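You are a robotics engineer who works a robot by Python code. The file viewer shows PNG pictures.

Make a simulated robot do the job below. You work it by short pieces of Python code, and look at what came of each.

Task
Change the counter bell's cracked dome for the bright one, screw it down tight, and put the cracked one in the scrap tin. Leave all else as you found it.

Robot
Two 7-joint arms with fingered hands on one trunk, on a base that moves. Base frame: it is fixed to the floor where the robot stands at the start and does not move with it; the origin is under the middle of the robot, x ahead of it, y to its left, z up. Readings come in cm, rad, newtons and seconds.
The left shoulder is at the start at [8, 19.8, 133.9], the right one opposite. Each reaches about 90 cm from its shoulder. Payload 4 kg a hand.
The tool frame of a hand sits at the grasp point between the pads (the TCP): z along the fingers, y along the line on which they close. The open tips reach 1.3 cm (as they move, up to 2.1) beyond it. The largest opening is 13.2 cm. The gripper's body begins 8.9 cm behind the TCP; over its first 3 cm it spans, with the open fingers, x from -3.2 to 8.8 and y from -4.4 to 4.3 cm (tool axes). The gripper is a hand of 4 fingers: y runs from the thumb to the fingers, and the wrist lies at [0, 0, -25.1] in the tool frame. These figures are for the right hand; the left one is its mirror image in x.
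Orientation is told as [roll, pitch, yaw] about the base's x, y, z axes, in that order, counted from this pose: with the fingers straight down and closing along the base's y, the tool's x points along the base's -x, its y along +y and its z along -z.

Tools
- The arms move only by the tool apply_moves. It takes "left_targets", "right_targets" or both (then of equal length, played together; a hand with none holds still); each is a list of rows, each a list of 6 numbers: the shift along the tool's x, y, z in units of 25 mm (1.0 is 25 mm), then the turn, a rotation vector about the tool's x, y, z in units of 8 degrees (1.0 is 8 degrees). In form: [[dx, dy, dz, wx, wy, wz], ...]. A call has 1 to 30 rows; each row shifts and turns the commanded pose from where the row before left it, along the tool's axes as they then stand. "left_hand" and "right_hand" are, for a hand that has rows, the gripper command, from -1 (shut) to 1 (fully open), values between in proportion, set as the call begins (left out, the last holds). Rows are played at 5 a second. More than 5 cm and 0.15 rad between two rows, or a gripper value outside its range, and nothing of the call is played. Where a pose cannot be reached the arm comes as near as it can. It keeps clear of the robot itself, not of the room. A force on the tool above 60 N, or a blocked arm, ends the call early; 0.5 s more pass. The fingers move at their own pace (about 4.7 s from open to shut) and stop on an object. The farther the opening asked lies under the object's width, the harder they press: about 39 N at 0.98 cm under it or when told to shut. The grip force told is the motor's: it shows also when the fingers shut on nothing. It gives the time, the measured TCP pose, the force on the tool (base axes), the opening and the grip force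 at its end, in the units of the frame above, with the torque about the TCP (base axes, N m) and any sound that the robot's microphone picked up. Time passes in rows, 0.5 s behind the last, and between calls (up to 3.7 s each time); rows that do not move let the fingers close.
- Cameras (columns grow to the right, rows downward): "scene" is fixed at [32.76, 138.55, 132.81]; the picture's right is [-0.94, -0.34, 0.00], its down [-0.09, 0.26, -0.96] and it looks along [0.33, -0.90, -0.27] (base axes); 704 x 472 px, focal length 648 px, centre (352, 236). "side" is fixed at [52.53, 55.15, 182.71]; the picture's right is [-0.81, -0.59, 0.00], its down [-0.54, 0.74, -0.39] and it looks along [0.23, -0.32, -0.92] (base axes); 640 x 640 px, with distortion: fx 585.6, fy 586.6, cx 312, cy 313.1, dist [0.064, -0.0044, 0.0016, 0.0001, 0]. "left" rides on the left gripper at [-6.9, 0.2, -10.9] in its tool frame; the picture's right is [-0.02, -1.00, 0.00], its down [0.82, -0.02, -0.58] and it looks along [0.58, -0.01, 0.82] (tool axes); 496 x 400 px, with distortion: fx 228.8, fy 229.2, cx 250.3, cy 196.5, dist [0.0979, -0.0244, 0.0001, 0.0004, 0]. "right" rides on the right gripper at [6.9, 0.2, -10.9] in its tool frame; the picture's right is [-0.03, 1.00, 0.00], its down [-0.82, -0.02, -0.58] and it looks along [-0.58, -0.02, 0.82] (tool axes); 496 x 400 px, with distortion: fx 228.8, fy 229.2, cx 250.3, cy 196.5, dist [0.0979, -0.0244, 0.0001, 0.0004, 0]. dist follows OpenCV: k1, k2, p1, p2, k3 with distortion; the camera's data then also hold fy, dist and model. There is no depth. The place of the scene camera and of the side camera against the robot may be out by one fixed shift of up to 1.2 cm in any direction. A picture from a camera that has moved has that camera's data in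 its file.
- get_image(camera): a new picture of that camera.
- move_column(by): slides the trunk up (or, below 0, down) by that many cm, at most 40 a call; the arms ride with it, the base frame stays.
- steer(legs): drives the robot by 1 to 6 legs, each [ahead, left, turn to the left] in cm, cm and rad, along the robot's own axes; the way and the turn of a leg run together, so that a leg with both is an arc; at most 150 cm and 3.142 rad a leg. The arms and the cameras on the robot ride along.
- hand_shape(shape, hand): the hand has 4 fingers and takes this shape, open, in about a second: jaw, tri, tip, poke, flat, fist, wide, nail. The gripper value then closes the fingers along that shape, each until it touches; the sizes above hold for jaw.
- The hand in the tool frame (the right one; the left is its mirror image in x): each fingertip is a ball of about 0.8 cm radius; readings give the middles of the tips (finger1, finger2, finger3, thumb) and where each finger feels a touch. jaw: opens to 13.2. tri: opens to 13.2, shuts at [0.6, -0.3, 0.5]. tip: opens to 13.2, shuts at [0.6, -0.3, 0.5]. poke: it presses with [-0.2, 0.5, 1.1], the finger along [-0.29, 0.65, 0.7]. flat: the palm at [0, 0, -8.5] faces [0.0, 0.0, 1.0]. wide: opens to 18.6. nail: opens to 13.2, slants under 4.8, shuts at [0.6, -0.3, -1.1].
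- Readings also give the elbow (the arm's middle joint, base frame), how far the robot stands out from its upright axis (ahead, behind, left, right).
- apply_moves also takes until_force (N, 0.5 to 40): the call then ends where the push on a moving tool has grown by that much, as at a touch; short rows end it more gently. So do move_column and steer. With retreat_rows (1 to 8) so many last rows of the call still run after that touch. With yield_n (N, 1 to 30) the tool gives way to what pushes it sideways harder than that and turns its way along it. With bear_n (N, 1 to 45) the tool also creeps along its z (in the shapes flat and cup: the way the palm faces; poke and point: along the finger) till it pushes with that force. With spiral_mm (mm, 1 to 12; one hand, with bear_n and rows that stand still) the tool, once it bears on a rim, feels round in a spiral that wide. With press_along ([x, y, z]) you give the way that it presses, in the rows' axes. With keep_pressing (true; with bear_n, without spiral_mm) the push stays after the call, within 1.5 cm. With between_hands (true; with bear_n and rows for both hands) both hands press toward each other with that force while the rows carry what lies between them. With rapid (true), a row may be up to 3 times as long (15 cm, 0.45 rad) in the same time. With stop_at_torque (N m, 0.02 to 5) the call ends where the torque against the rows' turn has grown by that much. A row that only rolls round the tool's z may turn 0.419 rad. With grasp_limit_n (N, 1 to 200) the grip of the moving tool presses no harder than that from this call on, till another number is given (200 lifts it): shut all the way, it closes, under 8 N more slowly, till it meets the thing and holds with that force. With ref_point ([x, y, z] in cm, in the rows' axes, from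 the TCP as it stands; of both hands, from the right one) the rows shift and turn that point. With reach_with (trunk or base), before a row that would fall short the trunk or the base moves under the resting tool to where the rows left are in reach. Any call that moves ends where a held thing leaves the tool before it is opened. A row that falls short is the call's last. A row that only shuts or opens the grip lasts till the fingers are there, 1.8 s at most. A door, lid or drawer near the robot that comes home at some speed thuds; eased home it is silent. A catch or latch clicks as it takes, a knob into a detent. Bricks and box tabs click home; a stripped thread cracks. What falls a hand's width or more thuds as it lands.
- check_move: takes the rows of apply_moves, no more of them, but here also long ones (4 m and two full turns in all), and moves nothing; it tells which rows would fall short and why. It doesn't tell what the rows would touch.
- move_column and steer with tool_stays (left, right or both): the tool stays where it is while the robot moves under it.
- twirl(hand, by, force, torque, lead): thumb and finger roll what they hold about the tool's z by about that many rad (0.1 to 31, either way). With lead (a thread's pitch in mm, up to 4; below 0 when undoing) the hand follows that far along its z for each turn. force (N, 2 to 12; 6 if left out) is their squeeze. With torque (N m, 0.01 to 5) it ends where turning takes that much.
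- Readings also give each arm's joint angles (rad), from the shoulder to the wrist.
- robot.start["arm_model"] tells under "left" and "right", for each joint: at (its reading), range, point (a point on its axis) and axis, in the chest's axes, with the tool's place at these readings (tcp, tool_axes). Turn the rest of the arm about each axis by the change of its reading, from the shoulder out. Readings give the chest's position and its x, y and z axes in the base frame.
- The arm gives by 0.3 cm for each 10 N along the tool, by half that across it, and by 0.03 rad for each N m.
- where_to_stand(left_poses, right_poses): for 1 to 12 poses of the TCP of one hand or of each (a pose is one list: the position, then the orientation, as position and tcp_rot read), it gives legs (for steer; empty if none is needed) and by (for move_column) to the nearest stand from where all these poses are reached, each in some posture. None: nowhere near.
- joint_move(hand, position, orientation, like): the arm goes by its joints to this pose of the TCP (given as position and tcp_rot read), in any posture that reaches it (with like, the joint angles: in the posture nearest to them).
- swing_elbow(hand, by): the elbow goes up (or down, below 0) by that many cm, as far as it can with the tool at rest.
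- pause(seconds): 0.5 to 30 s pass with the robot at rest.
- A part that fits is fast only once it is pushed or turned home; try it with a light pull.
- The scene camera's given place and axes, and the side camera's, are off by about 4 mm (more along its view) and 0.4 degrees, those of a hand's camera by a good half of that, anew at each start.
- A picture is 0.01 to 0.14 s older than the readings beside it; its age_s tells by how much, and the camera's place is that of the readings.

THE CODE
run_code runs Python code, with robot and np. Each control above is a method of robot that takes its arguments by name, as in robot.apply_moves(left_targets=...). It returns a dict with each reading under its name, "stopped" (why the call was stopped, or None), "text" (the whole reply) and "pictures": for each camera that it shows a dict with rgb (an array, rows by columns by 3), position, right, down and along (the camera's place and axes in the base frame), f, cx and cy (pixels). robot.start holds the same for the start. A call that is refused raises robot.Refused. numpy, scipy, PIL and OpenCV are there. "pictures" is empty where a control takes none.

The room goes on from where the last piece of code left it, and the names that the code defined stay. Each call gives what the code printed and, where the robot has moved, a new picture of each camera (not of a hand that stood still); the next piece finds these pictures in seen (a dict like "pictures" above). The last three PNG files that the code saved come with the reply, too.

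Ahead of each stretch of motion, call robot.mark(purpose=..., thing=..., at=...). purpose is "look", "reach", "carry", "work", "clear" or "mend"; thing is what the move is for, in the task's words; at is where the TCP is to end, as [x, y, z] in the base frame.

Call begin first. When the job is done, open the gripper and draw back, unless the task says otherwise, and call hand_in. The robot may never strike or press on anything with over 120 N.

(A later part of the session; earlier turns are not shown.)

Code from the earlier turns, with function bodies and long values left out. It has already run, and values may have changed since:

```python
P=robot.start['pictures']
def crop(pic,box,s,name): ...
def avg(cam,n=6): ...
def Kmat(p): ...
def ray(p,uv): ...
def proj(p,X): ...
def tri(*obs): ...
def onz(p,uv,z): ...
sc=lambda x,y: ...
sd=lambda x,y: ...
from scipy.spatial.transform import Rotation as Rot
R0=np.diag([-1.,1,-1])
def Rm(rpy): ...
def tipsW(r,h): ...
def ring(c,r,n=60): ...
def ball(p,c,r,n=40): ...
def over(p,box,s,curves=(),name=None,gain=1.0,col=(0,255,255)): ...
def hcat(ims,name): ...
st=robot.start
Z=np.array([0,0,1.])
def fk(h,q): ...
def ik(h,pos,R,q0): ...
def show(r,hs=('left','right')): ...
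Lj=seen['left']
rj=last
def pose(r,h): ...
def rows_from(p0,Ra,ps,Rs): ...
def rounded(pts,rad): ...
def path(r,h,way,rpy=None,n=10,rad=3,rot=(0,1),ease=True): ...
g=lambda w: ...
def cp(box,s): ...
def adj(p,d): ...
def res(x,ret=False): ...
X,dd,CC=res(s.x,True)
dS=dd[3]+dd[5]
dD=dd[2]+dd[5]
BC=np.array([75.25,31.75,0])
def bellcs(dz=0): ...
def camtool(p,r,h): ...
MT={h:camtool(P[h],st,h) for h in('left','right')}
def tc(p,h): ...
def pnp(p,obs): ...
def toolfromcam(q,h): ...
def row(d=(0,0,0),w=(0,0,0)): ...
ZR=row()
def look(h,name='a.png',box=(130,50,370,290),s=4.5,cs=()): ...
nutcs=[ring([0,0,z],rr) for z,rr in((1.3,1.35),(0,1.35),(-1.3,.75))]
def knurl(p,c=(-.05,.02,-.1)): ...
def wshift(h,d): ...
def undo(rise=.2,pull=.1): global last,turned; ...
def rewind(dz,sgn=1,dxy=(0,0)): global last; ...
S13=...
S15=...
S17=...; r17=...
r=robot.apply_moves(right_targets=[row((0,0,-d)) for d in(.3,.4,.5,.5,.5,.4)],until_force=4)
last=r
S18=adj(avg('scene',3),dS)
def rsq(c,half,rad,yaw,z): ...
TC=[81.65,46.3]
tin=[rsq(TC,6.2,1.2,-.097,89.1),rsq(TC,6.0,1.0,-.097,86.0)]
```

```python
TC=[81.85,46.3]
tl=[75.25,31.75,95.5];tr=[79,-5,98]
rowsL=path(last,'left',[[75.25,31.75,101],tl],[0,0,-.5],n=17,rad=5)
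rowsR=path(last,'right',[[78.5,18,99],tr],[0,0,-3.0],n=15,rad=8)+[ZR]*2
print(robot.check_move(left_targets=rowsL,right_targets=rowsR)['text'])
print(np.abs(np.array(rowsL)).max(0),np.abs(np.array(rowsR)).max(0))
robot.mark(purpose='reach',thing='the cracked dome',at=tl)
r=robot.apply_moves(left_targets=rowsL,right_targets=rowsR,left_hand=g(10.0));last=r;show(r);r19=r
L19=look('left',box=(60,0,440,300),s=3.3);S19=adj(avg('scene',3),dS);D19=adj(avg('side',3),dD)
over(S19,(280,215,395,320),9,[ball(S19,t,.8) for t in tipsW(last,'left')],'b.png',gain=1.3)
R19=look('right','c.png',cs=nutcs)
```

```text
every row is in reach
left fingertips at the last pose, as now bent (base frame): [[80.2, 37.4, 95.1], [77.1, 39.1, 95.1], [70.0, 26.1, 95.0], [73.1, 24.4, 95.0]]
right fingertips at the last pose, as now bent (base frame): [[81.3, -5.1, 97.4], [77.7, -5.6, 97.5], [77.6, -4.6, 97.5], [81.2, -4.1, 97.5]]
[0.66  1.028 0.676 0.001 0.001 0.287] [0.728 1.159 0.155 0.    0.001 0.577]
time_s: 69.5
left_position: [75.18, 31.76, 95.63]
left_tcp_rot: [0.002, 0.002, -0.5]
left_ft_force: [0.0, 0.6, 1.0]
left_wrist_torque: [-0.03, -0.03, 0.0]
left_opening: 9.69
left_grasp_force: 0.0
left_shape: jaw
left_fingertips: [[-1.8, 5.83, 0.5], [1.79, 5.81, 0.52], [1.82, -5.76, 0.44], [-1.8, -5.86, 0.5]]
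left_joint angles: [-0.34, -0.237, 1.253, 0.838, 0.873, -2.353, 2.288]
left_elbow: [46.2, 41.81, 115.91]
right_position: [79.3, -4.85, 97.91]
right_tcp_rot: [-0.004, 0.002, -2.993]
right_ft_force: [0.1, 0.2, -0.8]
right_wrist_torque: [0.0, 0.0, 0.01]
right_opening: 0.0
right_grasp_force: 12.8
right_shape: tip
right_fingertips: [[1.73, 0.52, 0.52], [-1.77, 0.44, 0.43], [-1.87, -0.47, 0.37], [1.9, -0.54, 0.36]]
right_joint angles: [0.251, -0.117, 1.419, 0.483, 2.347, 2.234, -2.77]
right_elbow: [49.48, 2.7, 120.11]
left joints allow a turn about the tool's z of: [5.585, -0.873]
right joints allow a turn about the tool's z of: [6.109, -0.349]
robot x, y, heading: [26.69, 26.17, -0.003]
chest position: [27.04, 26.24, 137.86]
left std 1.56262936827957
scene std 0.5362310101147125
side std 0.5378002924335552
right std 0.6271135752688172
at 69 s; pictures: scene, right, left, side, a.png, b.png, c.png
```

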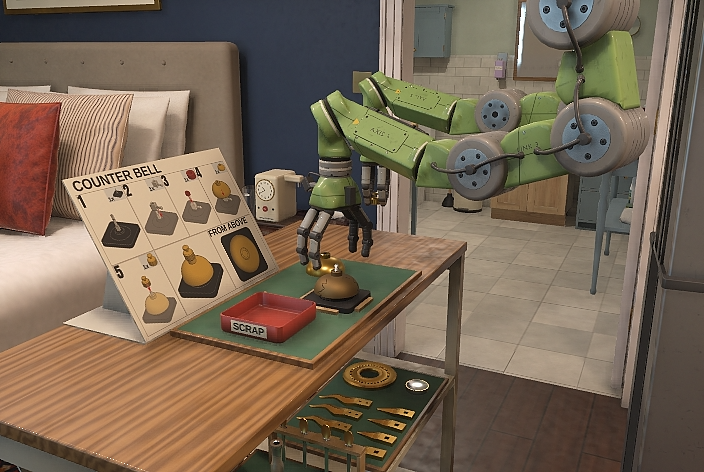

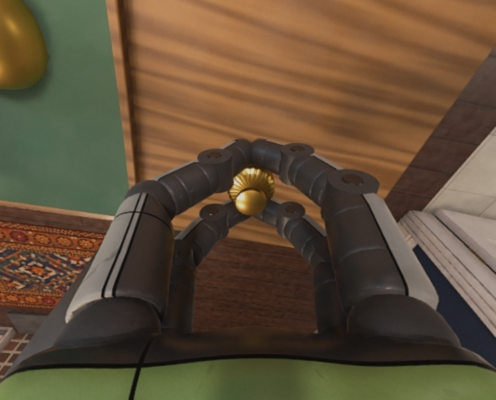

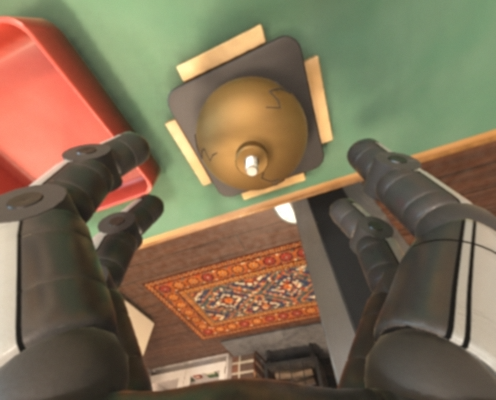

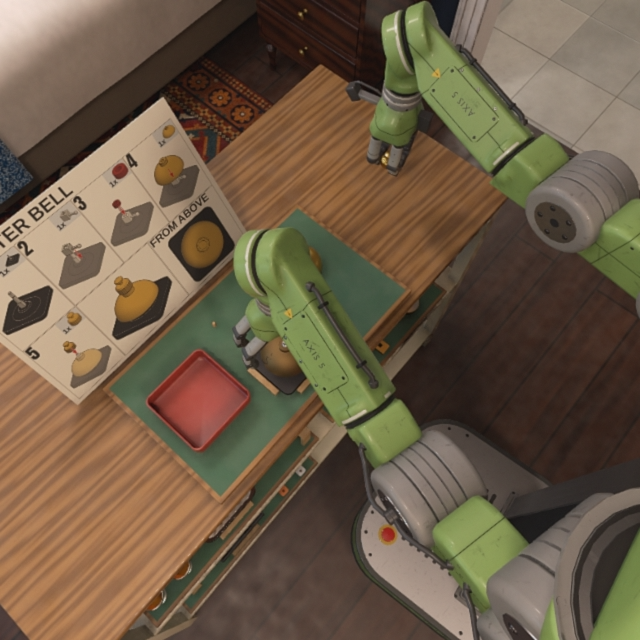

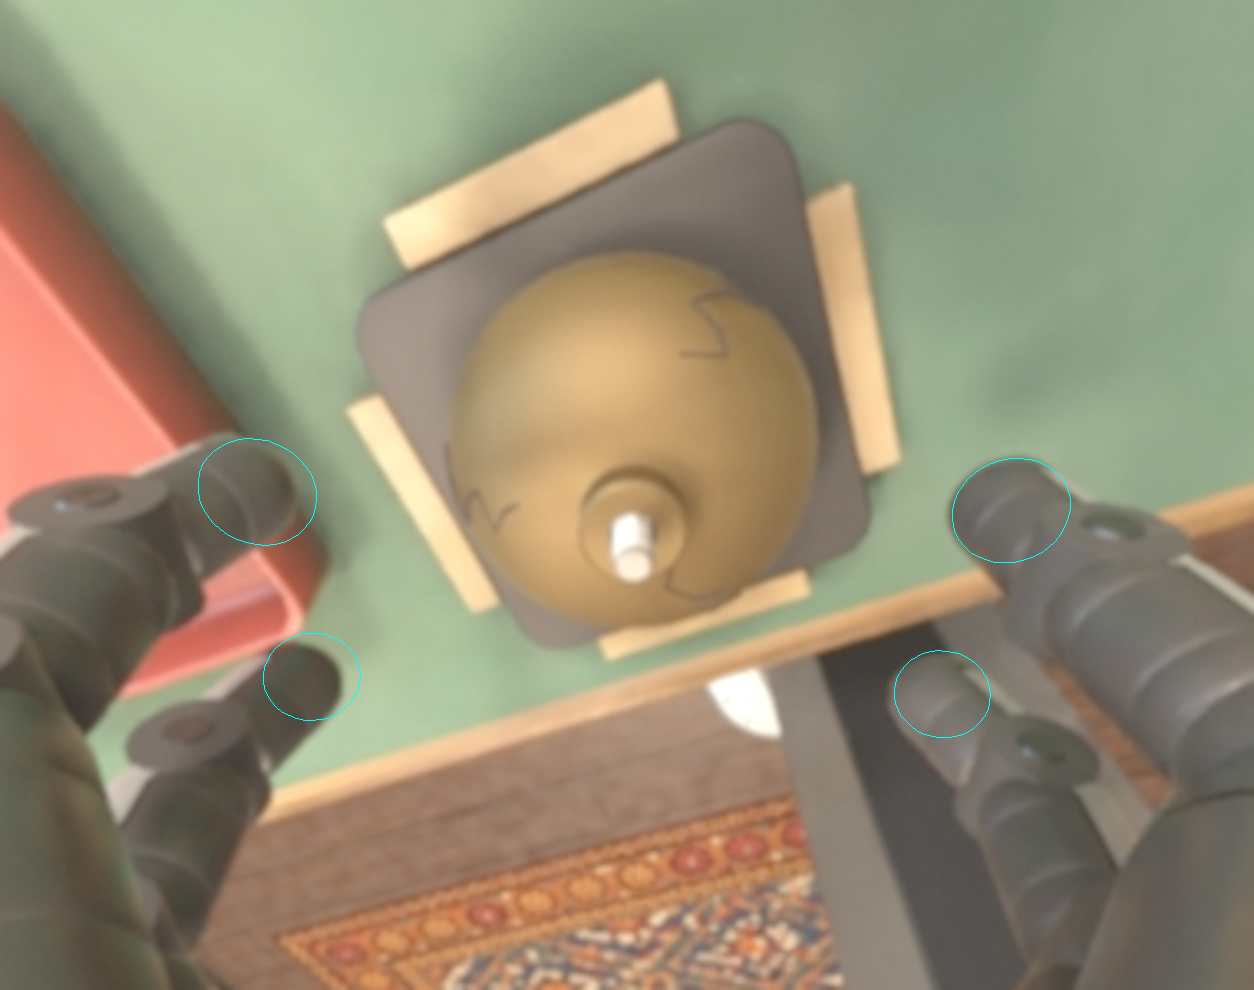

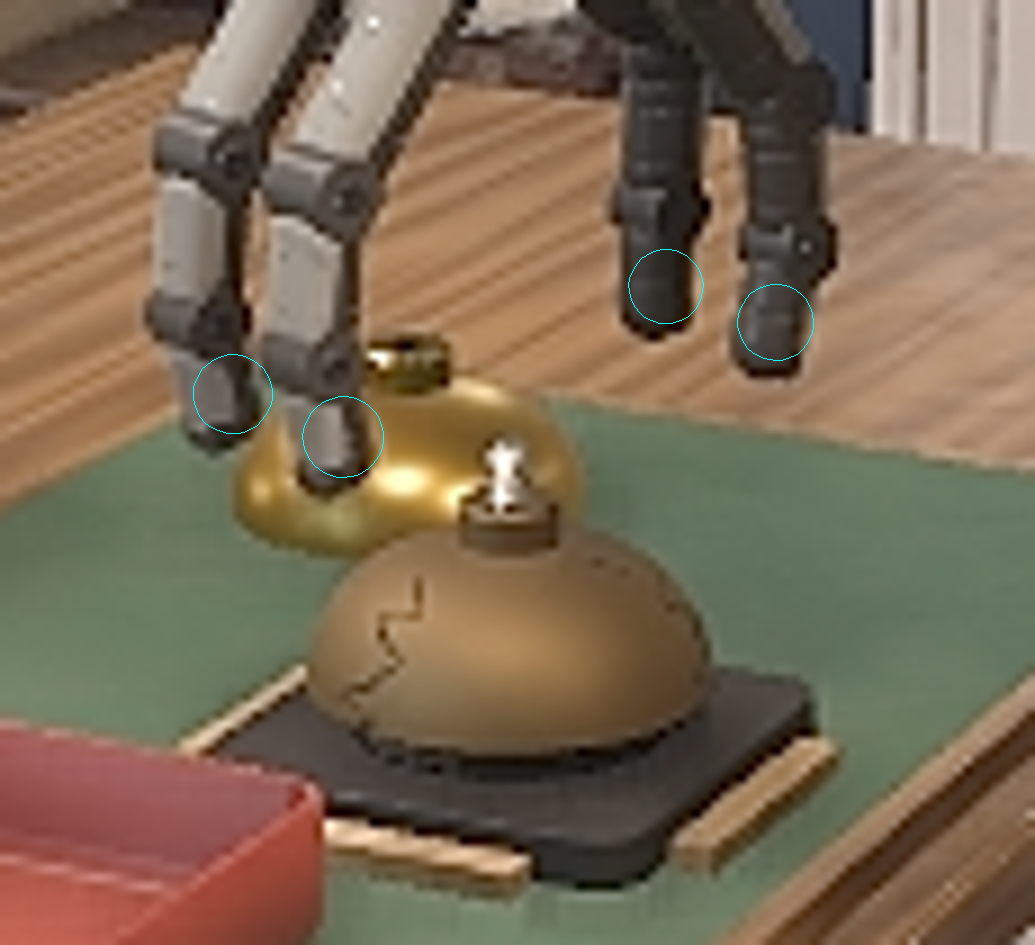

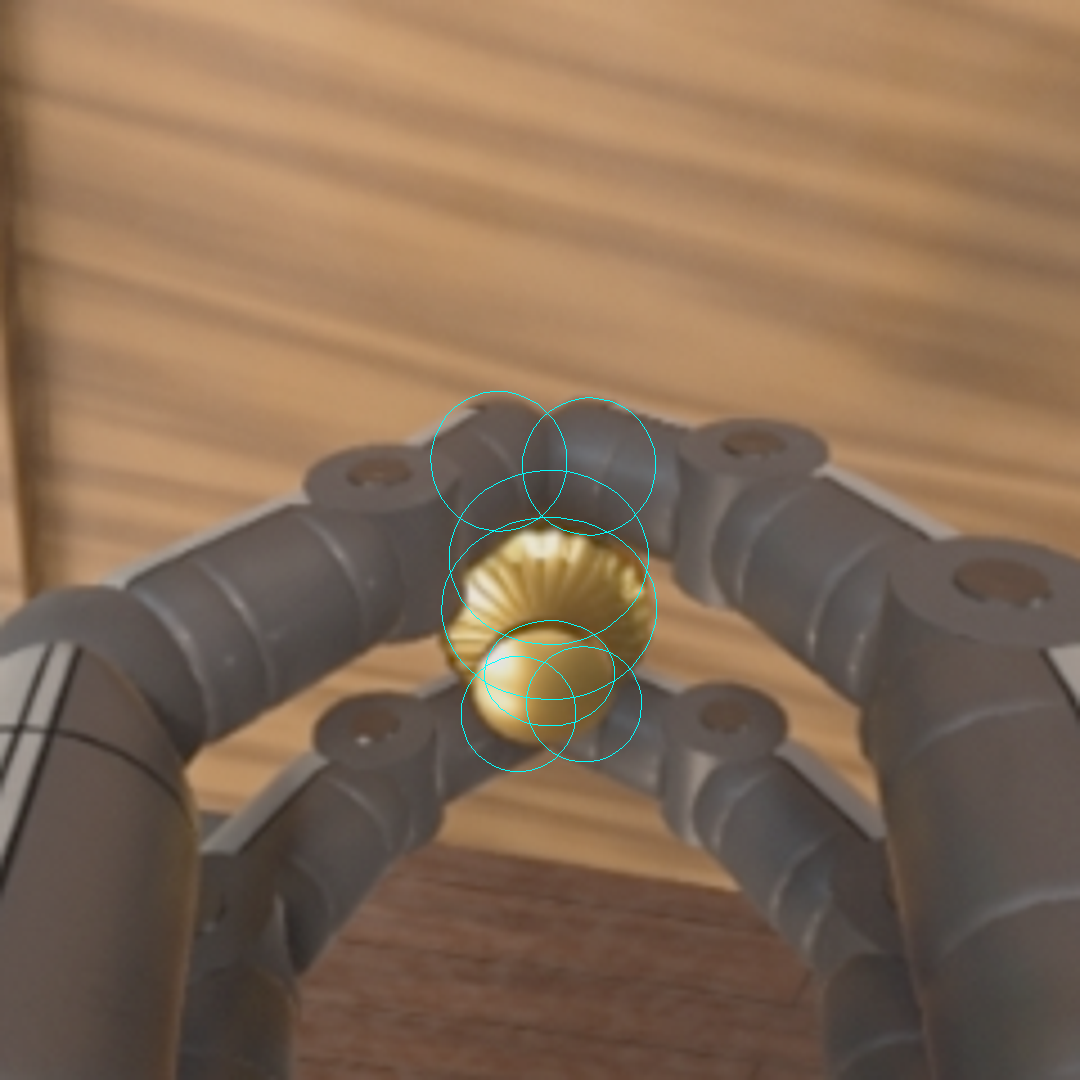

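```python
ms=[camtool(p,rr,'left') for p,rr in((P['left'],st),(Lj,rj),(L19,r19))]
for q in ms:print(q['position'],q['right'],q['along'])
m=dict(ms[0])
for k in('position','right','down','along'):m[k]=np.mean([q[k] for q in ms],0)
m['position'][1]=ms[0]['position'][1]-.17
MT['left']=m;print(m['position'])
c=cp((60,0),3.3)
q=pnp(L19,[('fp',c(382,219)),('fm',c(663,77)),('mf',c(851,182)),('mn',c(901,461)),('pf',c(346,409)),('pn',c(473,613)),('np_',c(607,660)),('nm',c(811,595))])
p0,R=toolfromcam(q,'left');print('tcp',p0,Rot.from_matrix(R@R0.T).as_euler('xyz'))
print('collar',onz(q,c(632,527),92.0),'post',onz(q,c(633,565),93.2))
def domecs(c,R=np.eye(3)): # c = centre of the rim
    return [np.array(c)+ring([0,0,z],rr)@R.T for z,rr in((0,4.25),(1.15,4.0),(2.15,3.25),(3.3,1.05),(4.1,1.05))]
over(q,(180,60,325,205),7,domecs(BC+Z*87.9)+[ring(BC+Z*93.2,.3)],'a.png')
over(S19,(305,255,370,315),16,domecs(BC+Z*87.9)+[ring(BC+Z*93.2,.3),rsq(BC,5.3,1,-.09,87.0)],'b.png')
```

```text
[ -6.891   0.21  -10.673] [-0.026 -1.     0.001] [ 0.578 -0.014  0.816]
[ -6.936   0.011 -10.908] [-0.026 -1.     0.002] [ 0.577 -0.013  0.816]
[ -6.763   0.264 -10.883] [-0.026 -1.     0.002] [ 0.577 -0.014  0.817]
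[ -6.863   0.04  -10.821]
pnp [ 0.014 -0.18  -0.922  0.    -0.002  0.003] 1.5050499085309355
tcp [75.233 31.805 94.754] [ 0.003 -0.    -0.497]
collar [75.365 31.566 92.   ] post [75.191 31.631 93.2  ]
at 69 s; pictures: a.png, b.png
```

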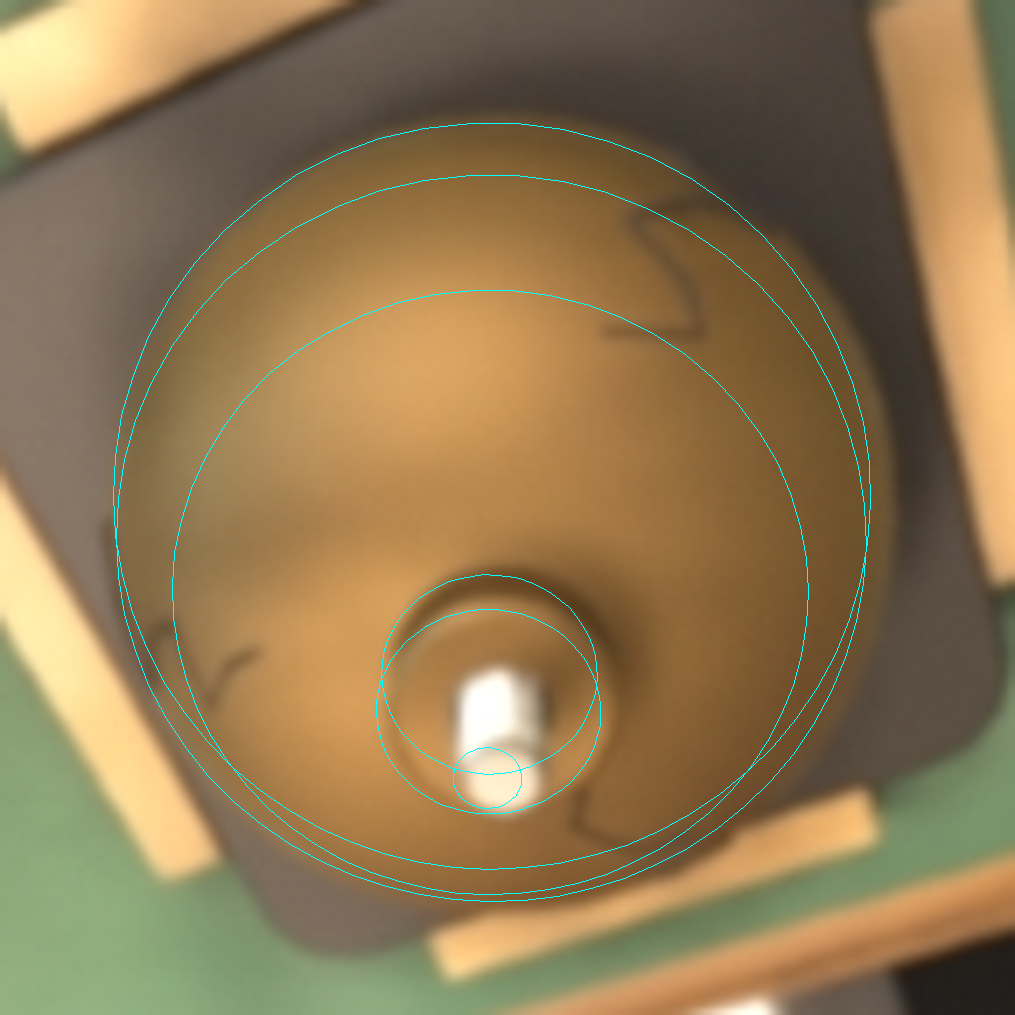

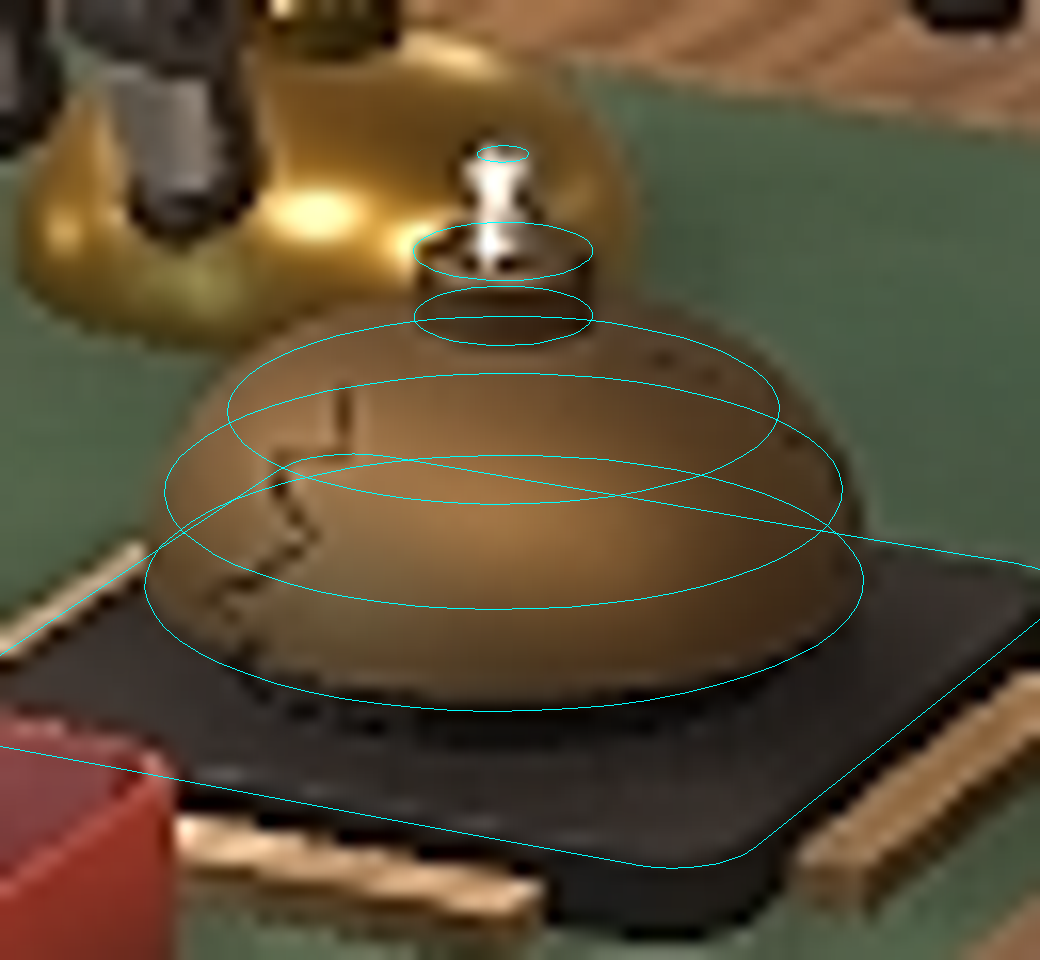

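```python
MT['left']['position']=MT['left']['position']+0.45*MT['left']['along']
BC=np.array([75.28,31.63,0])
p0,R=toolfromcam(q,'left');print(p0)
def rel(h,d,n,dyaw=0):
    p,Rr=pose(last,h);rpy=np.array(last[h+'_tcp_rot'])+[0,0,dyaw]
    return path(last,h,[p+np.array(d)],rpy if dyaw else None,n=n)
robot.mark(purpose='reach',thing='the cracked dome',at=[75.1,31.7,90.0])
r=robot.apply_moves(left_targets=rel('left',[BC[0]-p0[0],BC[1]-p0[1],-5.6],8),left_hand=g(9.2));last=r;show(r,['left']);r20=r
def domeT(c=(0,0,1.55)): return domecs(c,np.diag([1,1,-1.]))
L20=look('left',box=(80,30,420,300),s=3.6,cs=domeT());S20=adj(avg('scene',3),dS)
OFFL=np.array([.25,-.05,-.4])
over(S20,(280,225,395,320),10,[ball(S20,t+OFFL,.8) for t in tipsW(last,'left')],'b.png',gain=1.3)
```

```text
[75.463 31.685 95.122]
time_s: 71.6
left_position: [74.87, 31.65, 90.02]
left_tcp_rot: [0.002, 0.002, -0.5]
left_ft_force: [0.4, -0.3, 0.1]
left_wrist_torque: [-0.03, 0.03, 0.04]
left_opening: 8.62
left_grasp_force: 0.0
left_shape: jaw
left_fingertips: [[-1.8, 5.31, 0.49], [1.77, 5.37, 0.49], [1.78, -5.46, 0.51], [-1.83, -5.37, 0.51]]
left_joint angles: [-0.344, -0.213, 1.1, 0.855, 0.75, -2.164, 2.171]
left_elbow: [45.83, 41.97, 113.56]
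left joints allow a turn about the tool's z of: [5.411, -0.873]
robot x, y, heading: [26.69, 26.17, -0.003]
chest position: [27.04, 26.23, 137.86]
left std 0.44995799731182795
scene std 0.5359903739831163
at 72 s; pictures: scene, left, side, a.png, b.png
```

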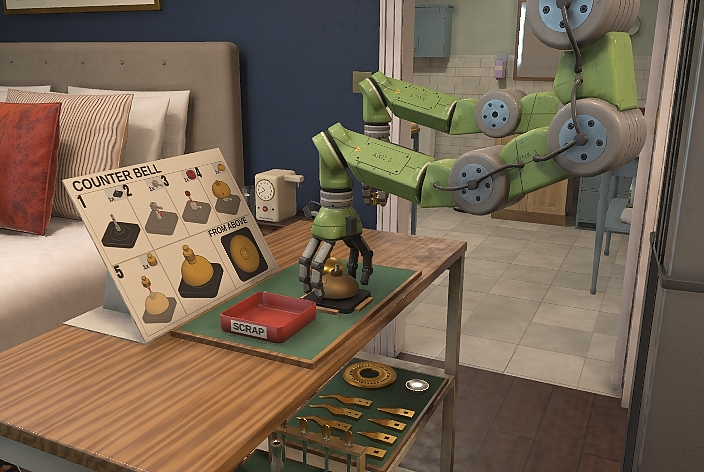

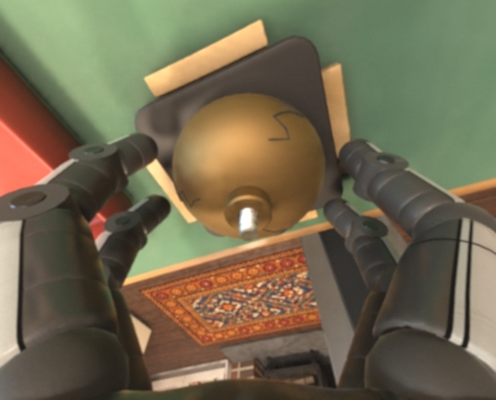

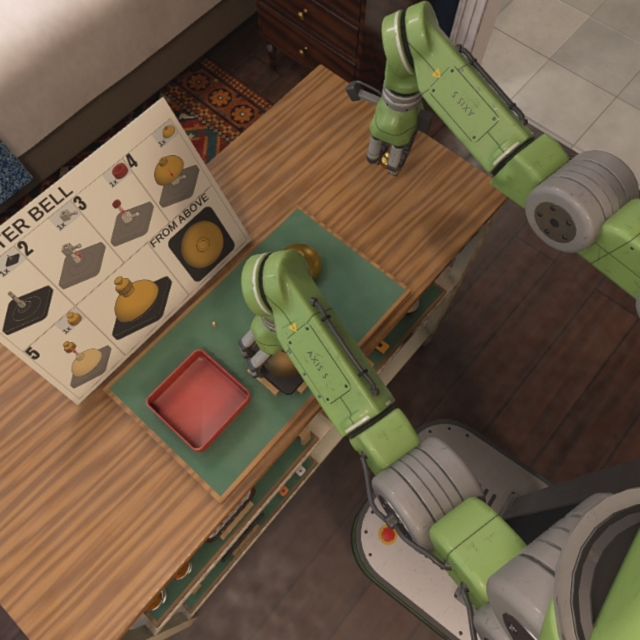

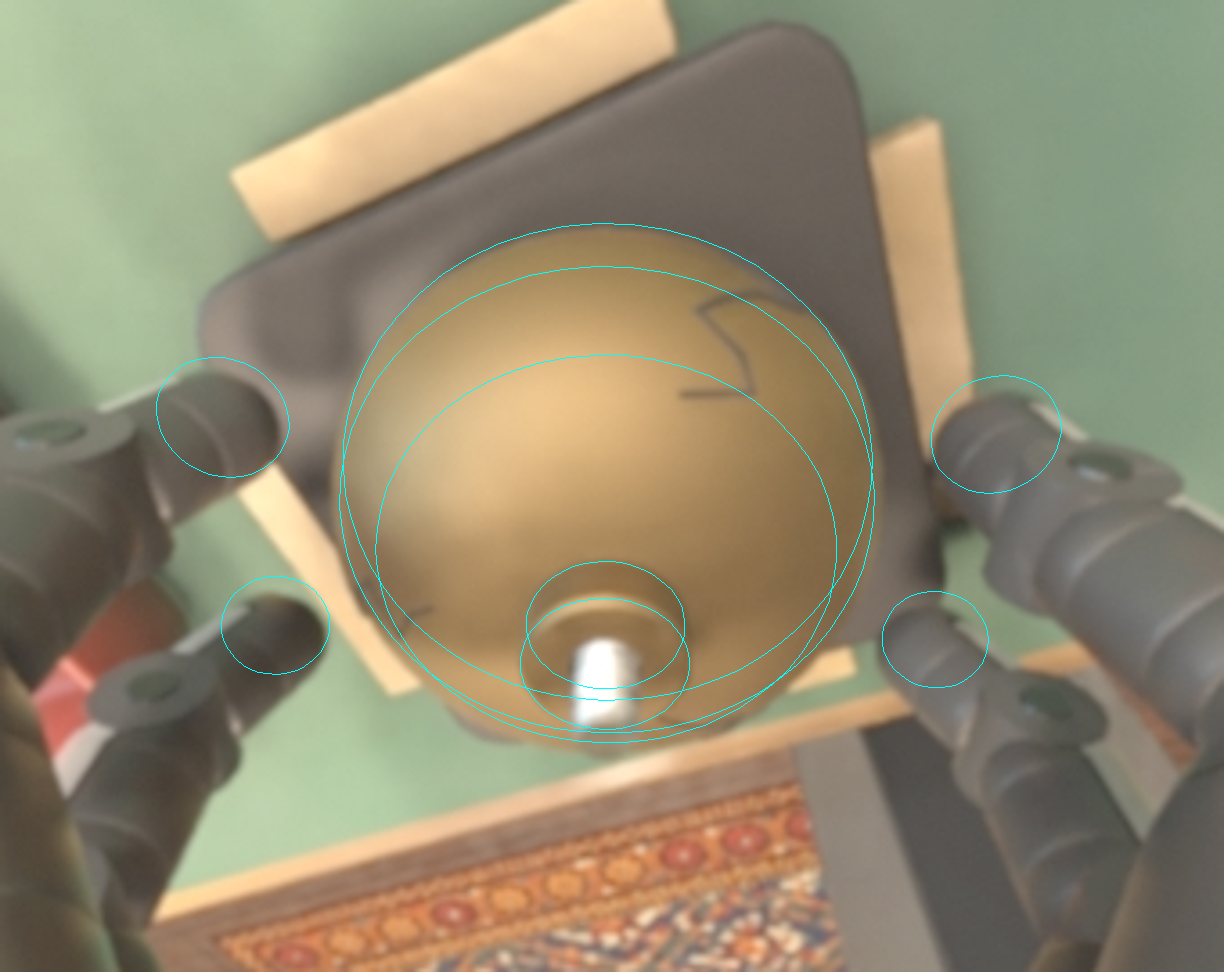

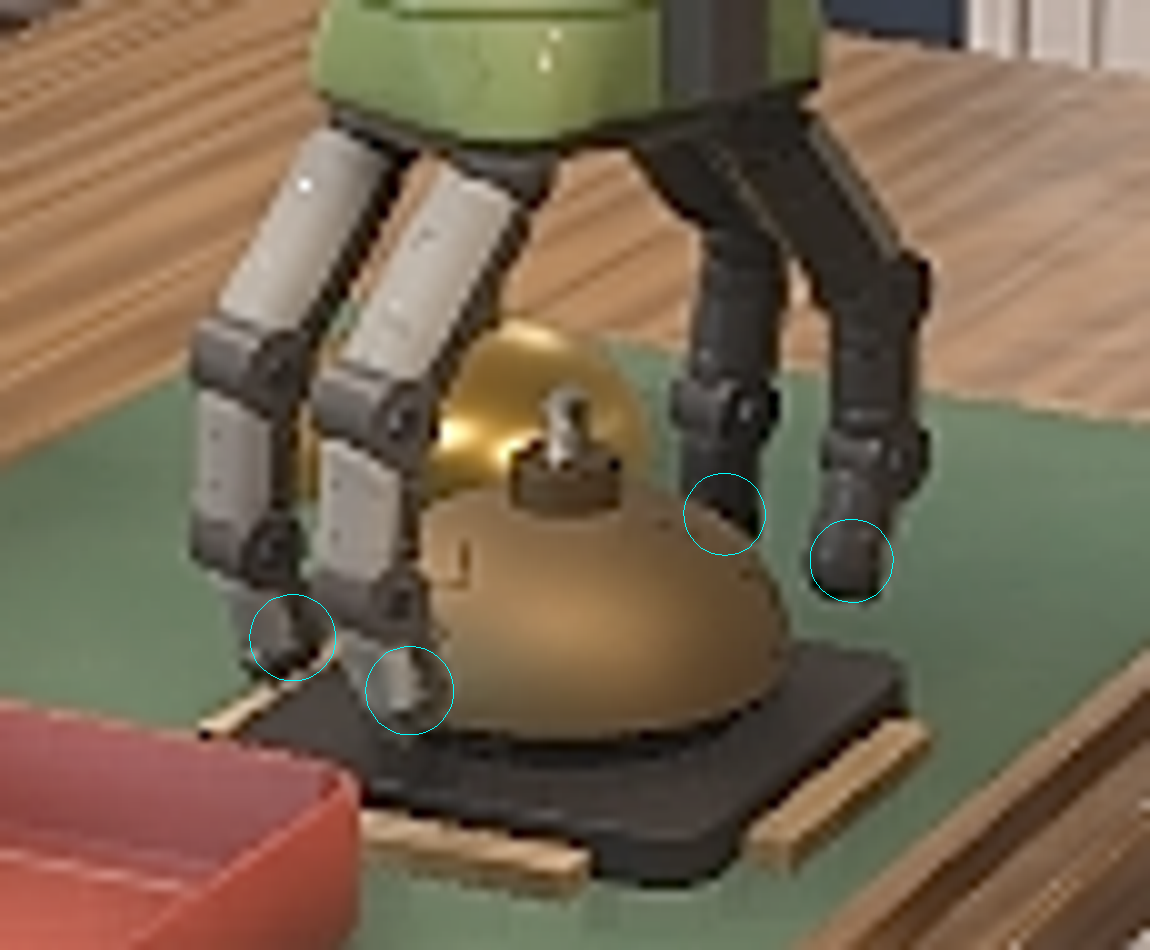

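```python
r=robot.apply_moves(left_targets=[row((-.05,0,.08))]*2+[ZR]*4,left_hand=-1,grasp_limit_n=12);last=r;show(r,['left']);r21=r
print(r['right_grasp_force'])
MT['left']['position']=MT['left']['position']-0.17*MT['left']['down']
L21=look('left',box=(80,30,420,300),s=3.6,cs=domeT());S21=adj(avg('scene',3),dS)
over(S21,(280,225,395,320),10,[],'b.png',gain=1.3)
```

```text
time_s: 74.1
left_position: [74.99, 31.6, 89.93]
left_tcp_rot: [0.002, 0.002, -0.5]
left_ft_force: [-0.7, 0.8, 1.9]
left_mean force: [-0.23, 0.59, 1.91]
left_wrist_torque: [-0.02, 0.01, 0.04]
left_opening: 6.61
left_grasp_force: 12.3
left_shape: jaw
left_fingertips: [[-1.74, 3.94, 0.55], [1.9, 4.04, 0.55], [1.75, -4.05, 0.55], [-1.85, -4.25, 0.44]]
left_touch: [[-1.7, 3.5, 0.65], [1.58, 3.6, 0.75], [1.77, -3.53, 0.61], [-1.82, -3.7, 0.68]]
left_joint angles: [-0.346, -0.208, 1.093, 0.852, 0.747, -2.157, 2.168]
left_elbow: [45.98, 42.09, 113.38]
left joints allow a turn about the tool's z of: [5.411, -0.873]
robot x, y, heading: [26.69, 26.17, -0.003]
chest position: [27.01, 26.25, 137.87]
12.7
left std 4.165652721774194
scene std 0.5353811444811812
at 74 s; pictures: scene, left, side, a.png, b.png
```

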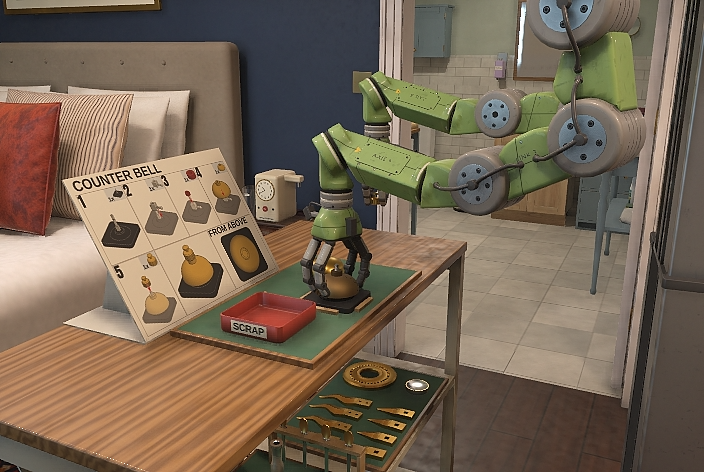

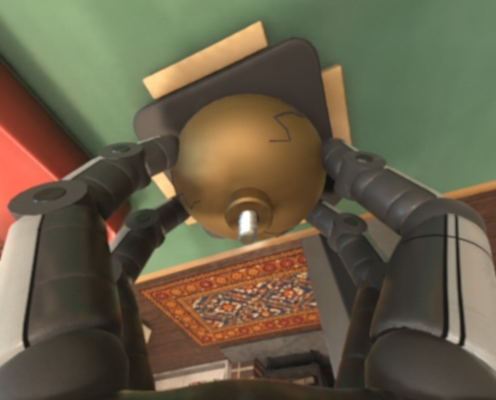

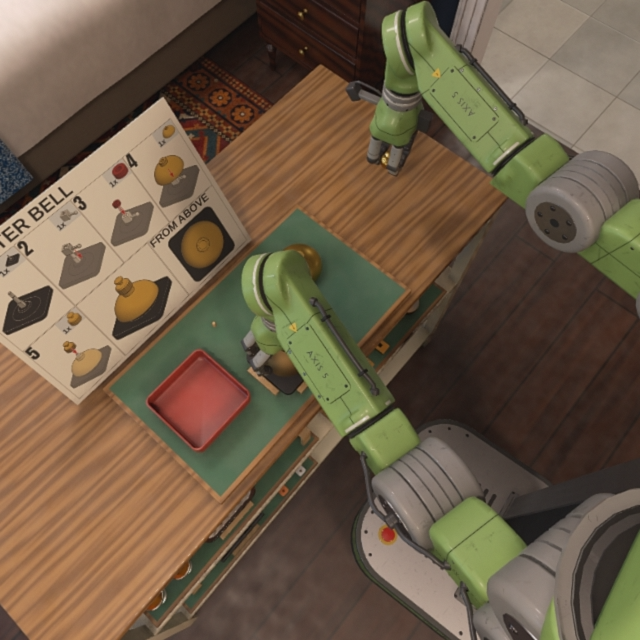

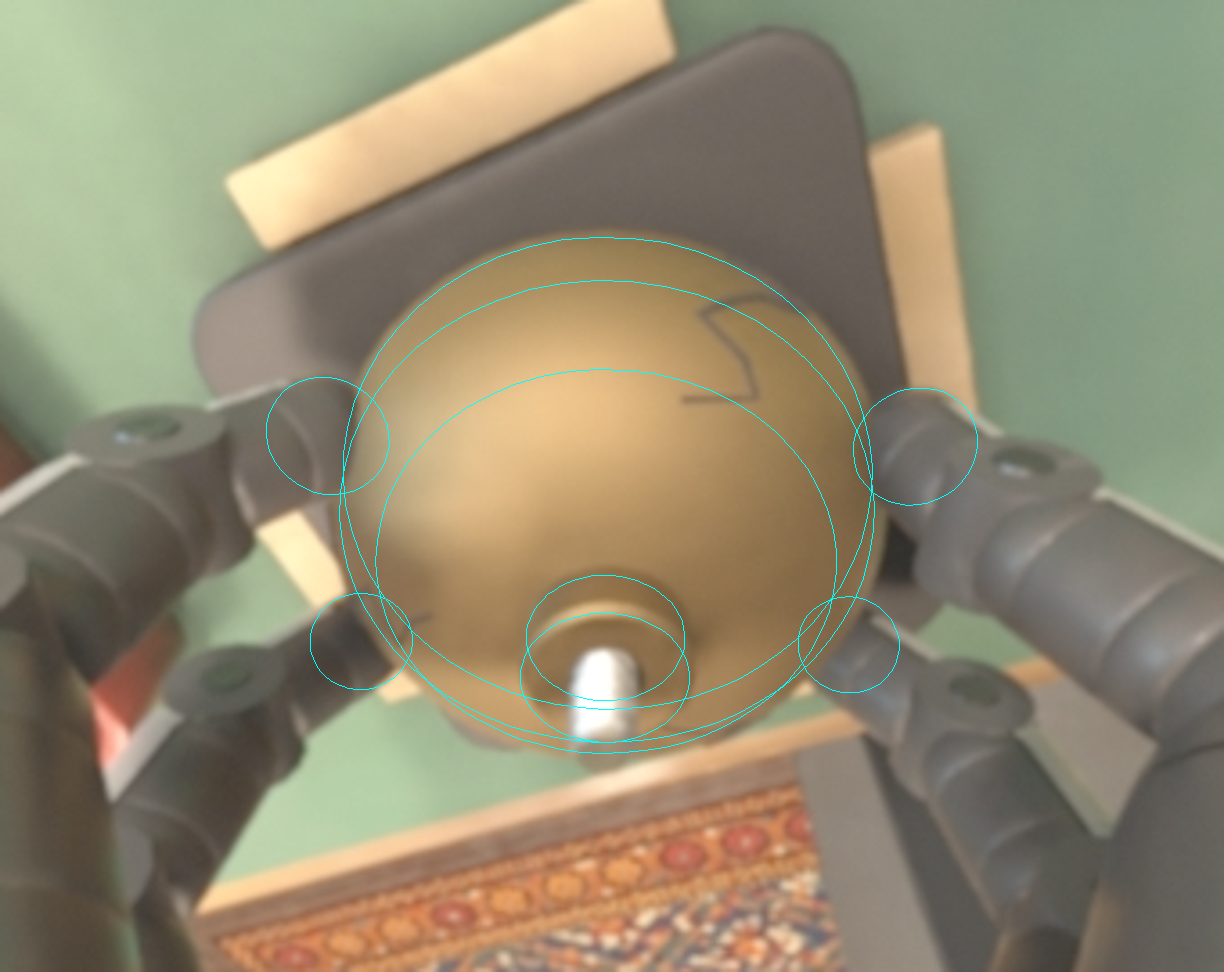

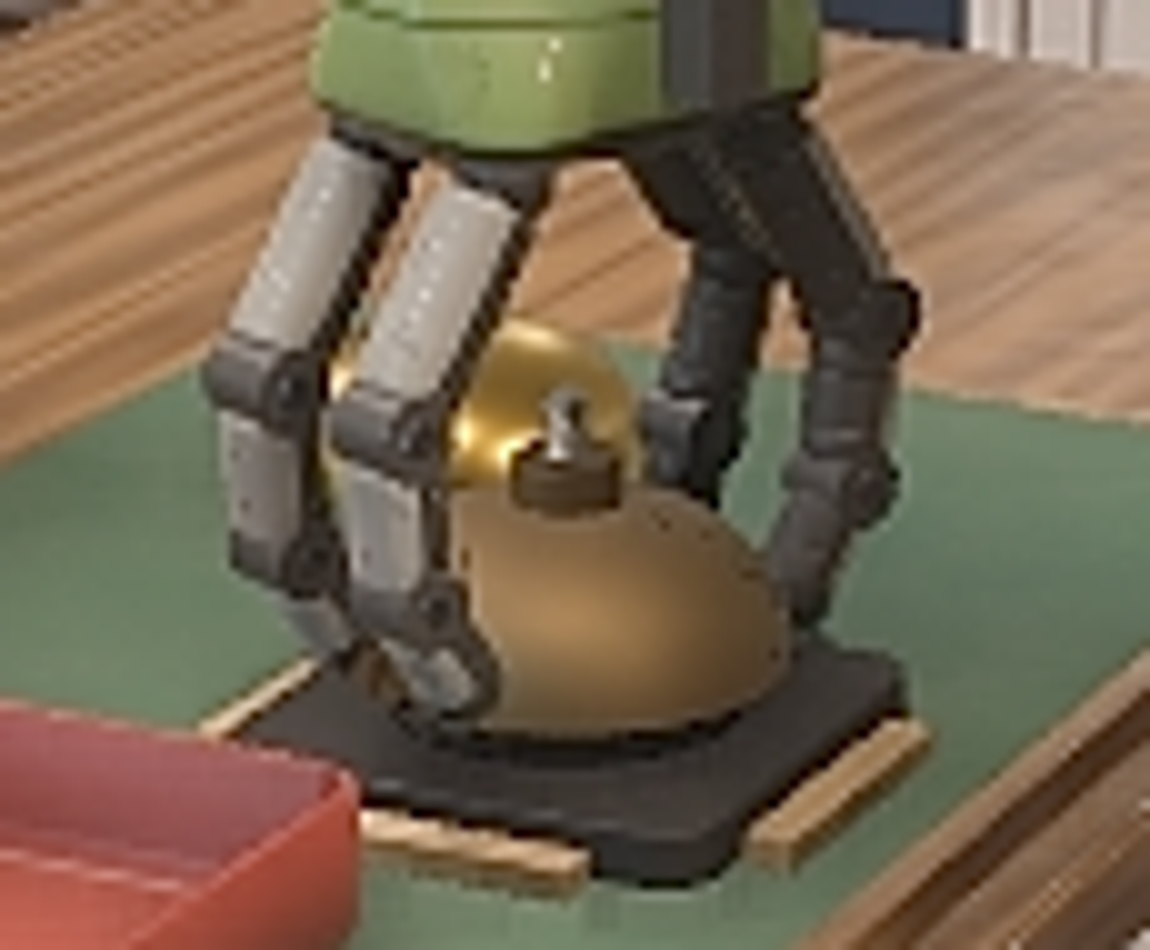

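```python
robot.mark(purpose='carry',thing='the cracked dome',at=[75.0,31.6,96.9])
r=robot.apply_moves(left_targets=[row((0,0,-d)) for d in(.2,.3,.4,.5,.6,.8,1,1.2,1.2,.8)],until_force=7);last=r;show(r,['left']);r22=r
L22=look('left',box=(80,30,420,300),s=3.6,cs=domeT());S22=adj(avg('scene',3),dS)
over(S22,(280,215,395,320),10,[],'b.png',gain=1.3)
```

```text
time_s: 77.6
left_position: [74.86, 31.5, 96.9]
left_tcp_rot: [0.002, 0.002, -0.5]
left_ft_force: [-0.4, -0.5, -1.8]
left_wrist_torque: [0.01, 0.01, -0.01]
left_opening: 6.49
left_grasp_force: 11.9
left_shape: jaw
left_fingertips: [[-1.74, 3.94, 0.55], [1.88, 3.88, 0.45], [1.82, -3.88, 0.46], [-1.85, -4.25, 0.44]]
left_touch: [[-1.76, 3.47, 0.6], [1.52, 3.54, 0.72], [1.71, -3.38, 0.72], [-1.86, -3.71, 0.67]]
left_joint angles: [-0.347, -0.248, 1.302, 0.82, 0.901, -2.393, 2.323]
left_elbow: [46.31, 41.91, 116.35]
left joints allow a turn about the tool's z of: [5.585, -0.873]
robot x, y, heading: [26.69, 26.17, -0.003]
chest position: [27.19, 26.21, 137.61]
left std 4.278482022849462
scene std 0.5360787206131773
at 78 s; pictures: scene, left, side, a.png, b.png
```

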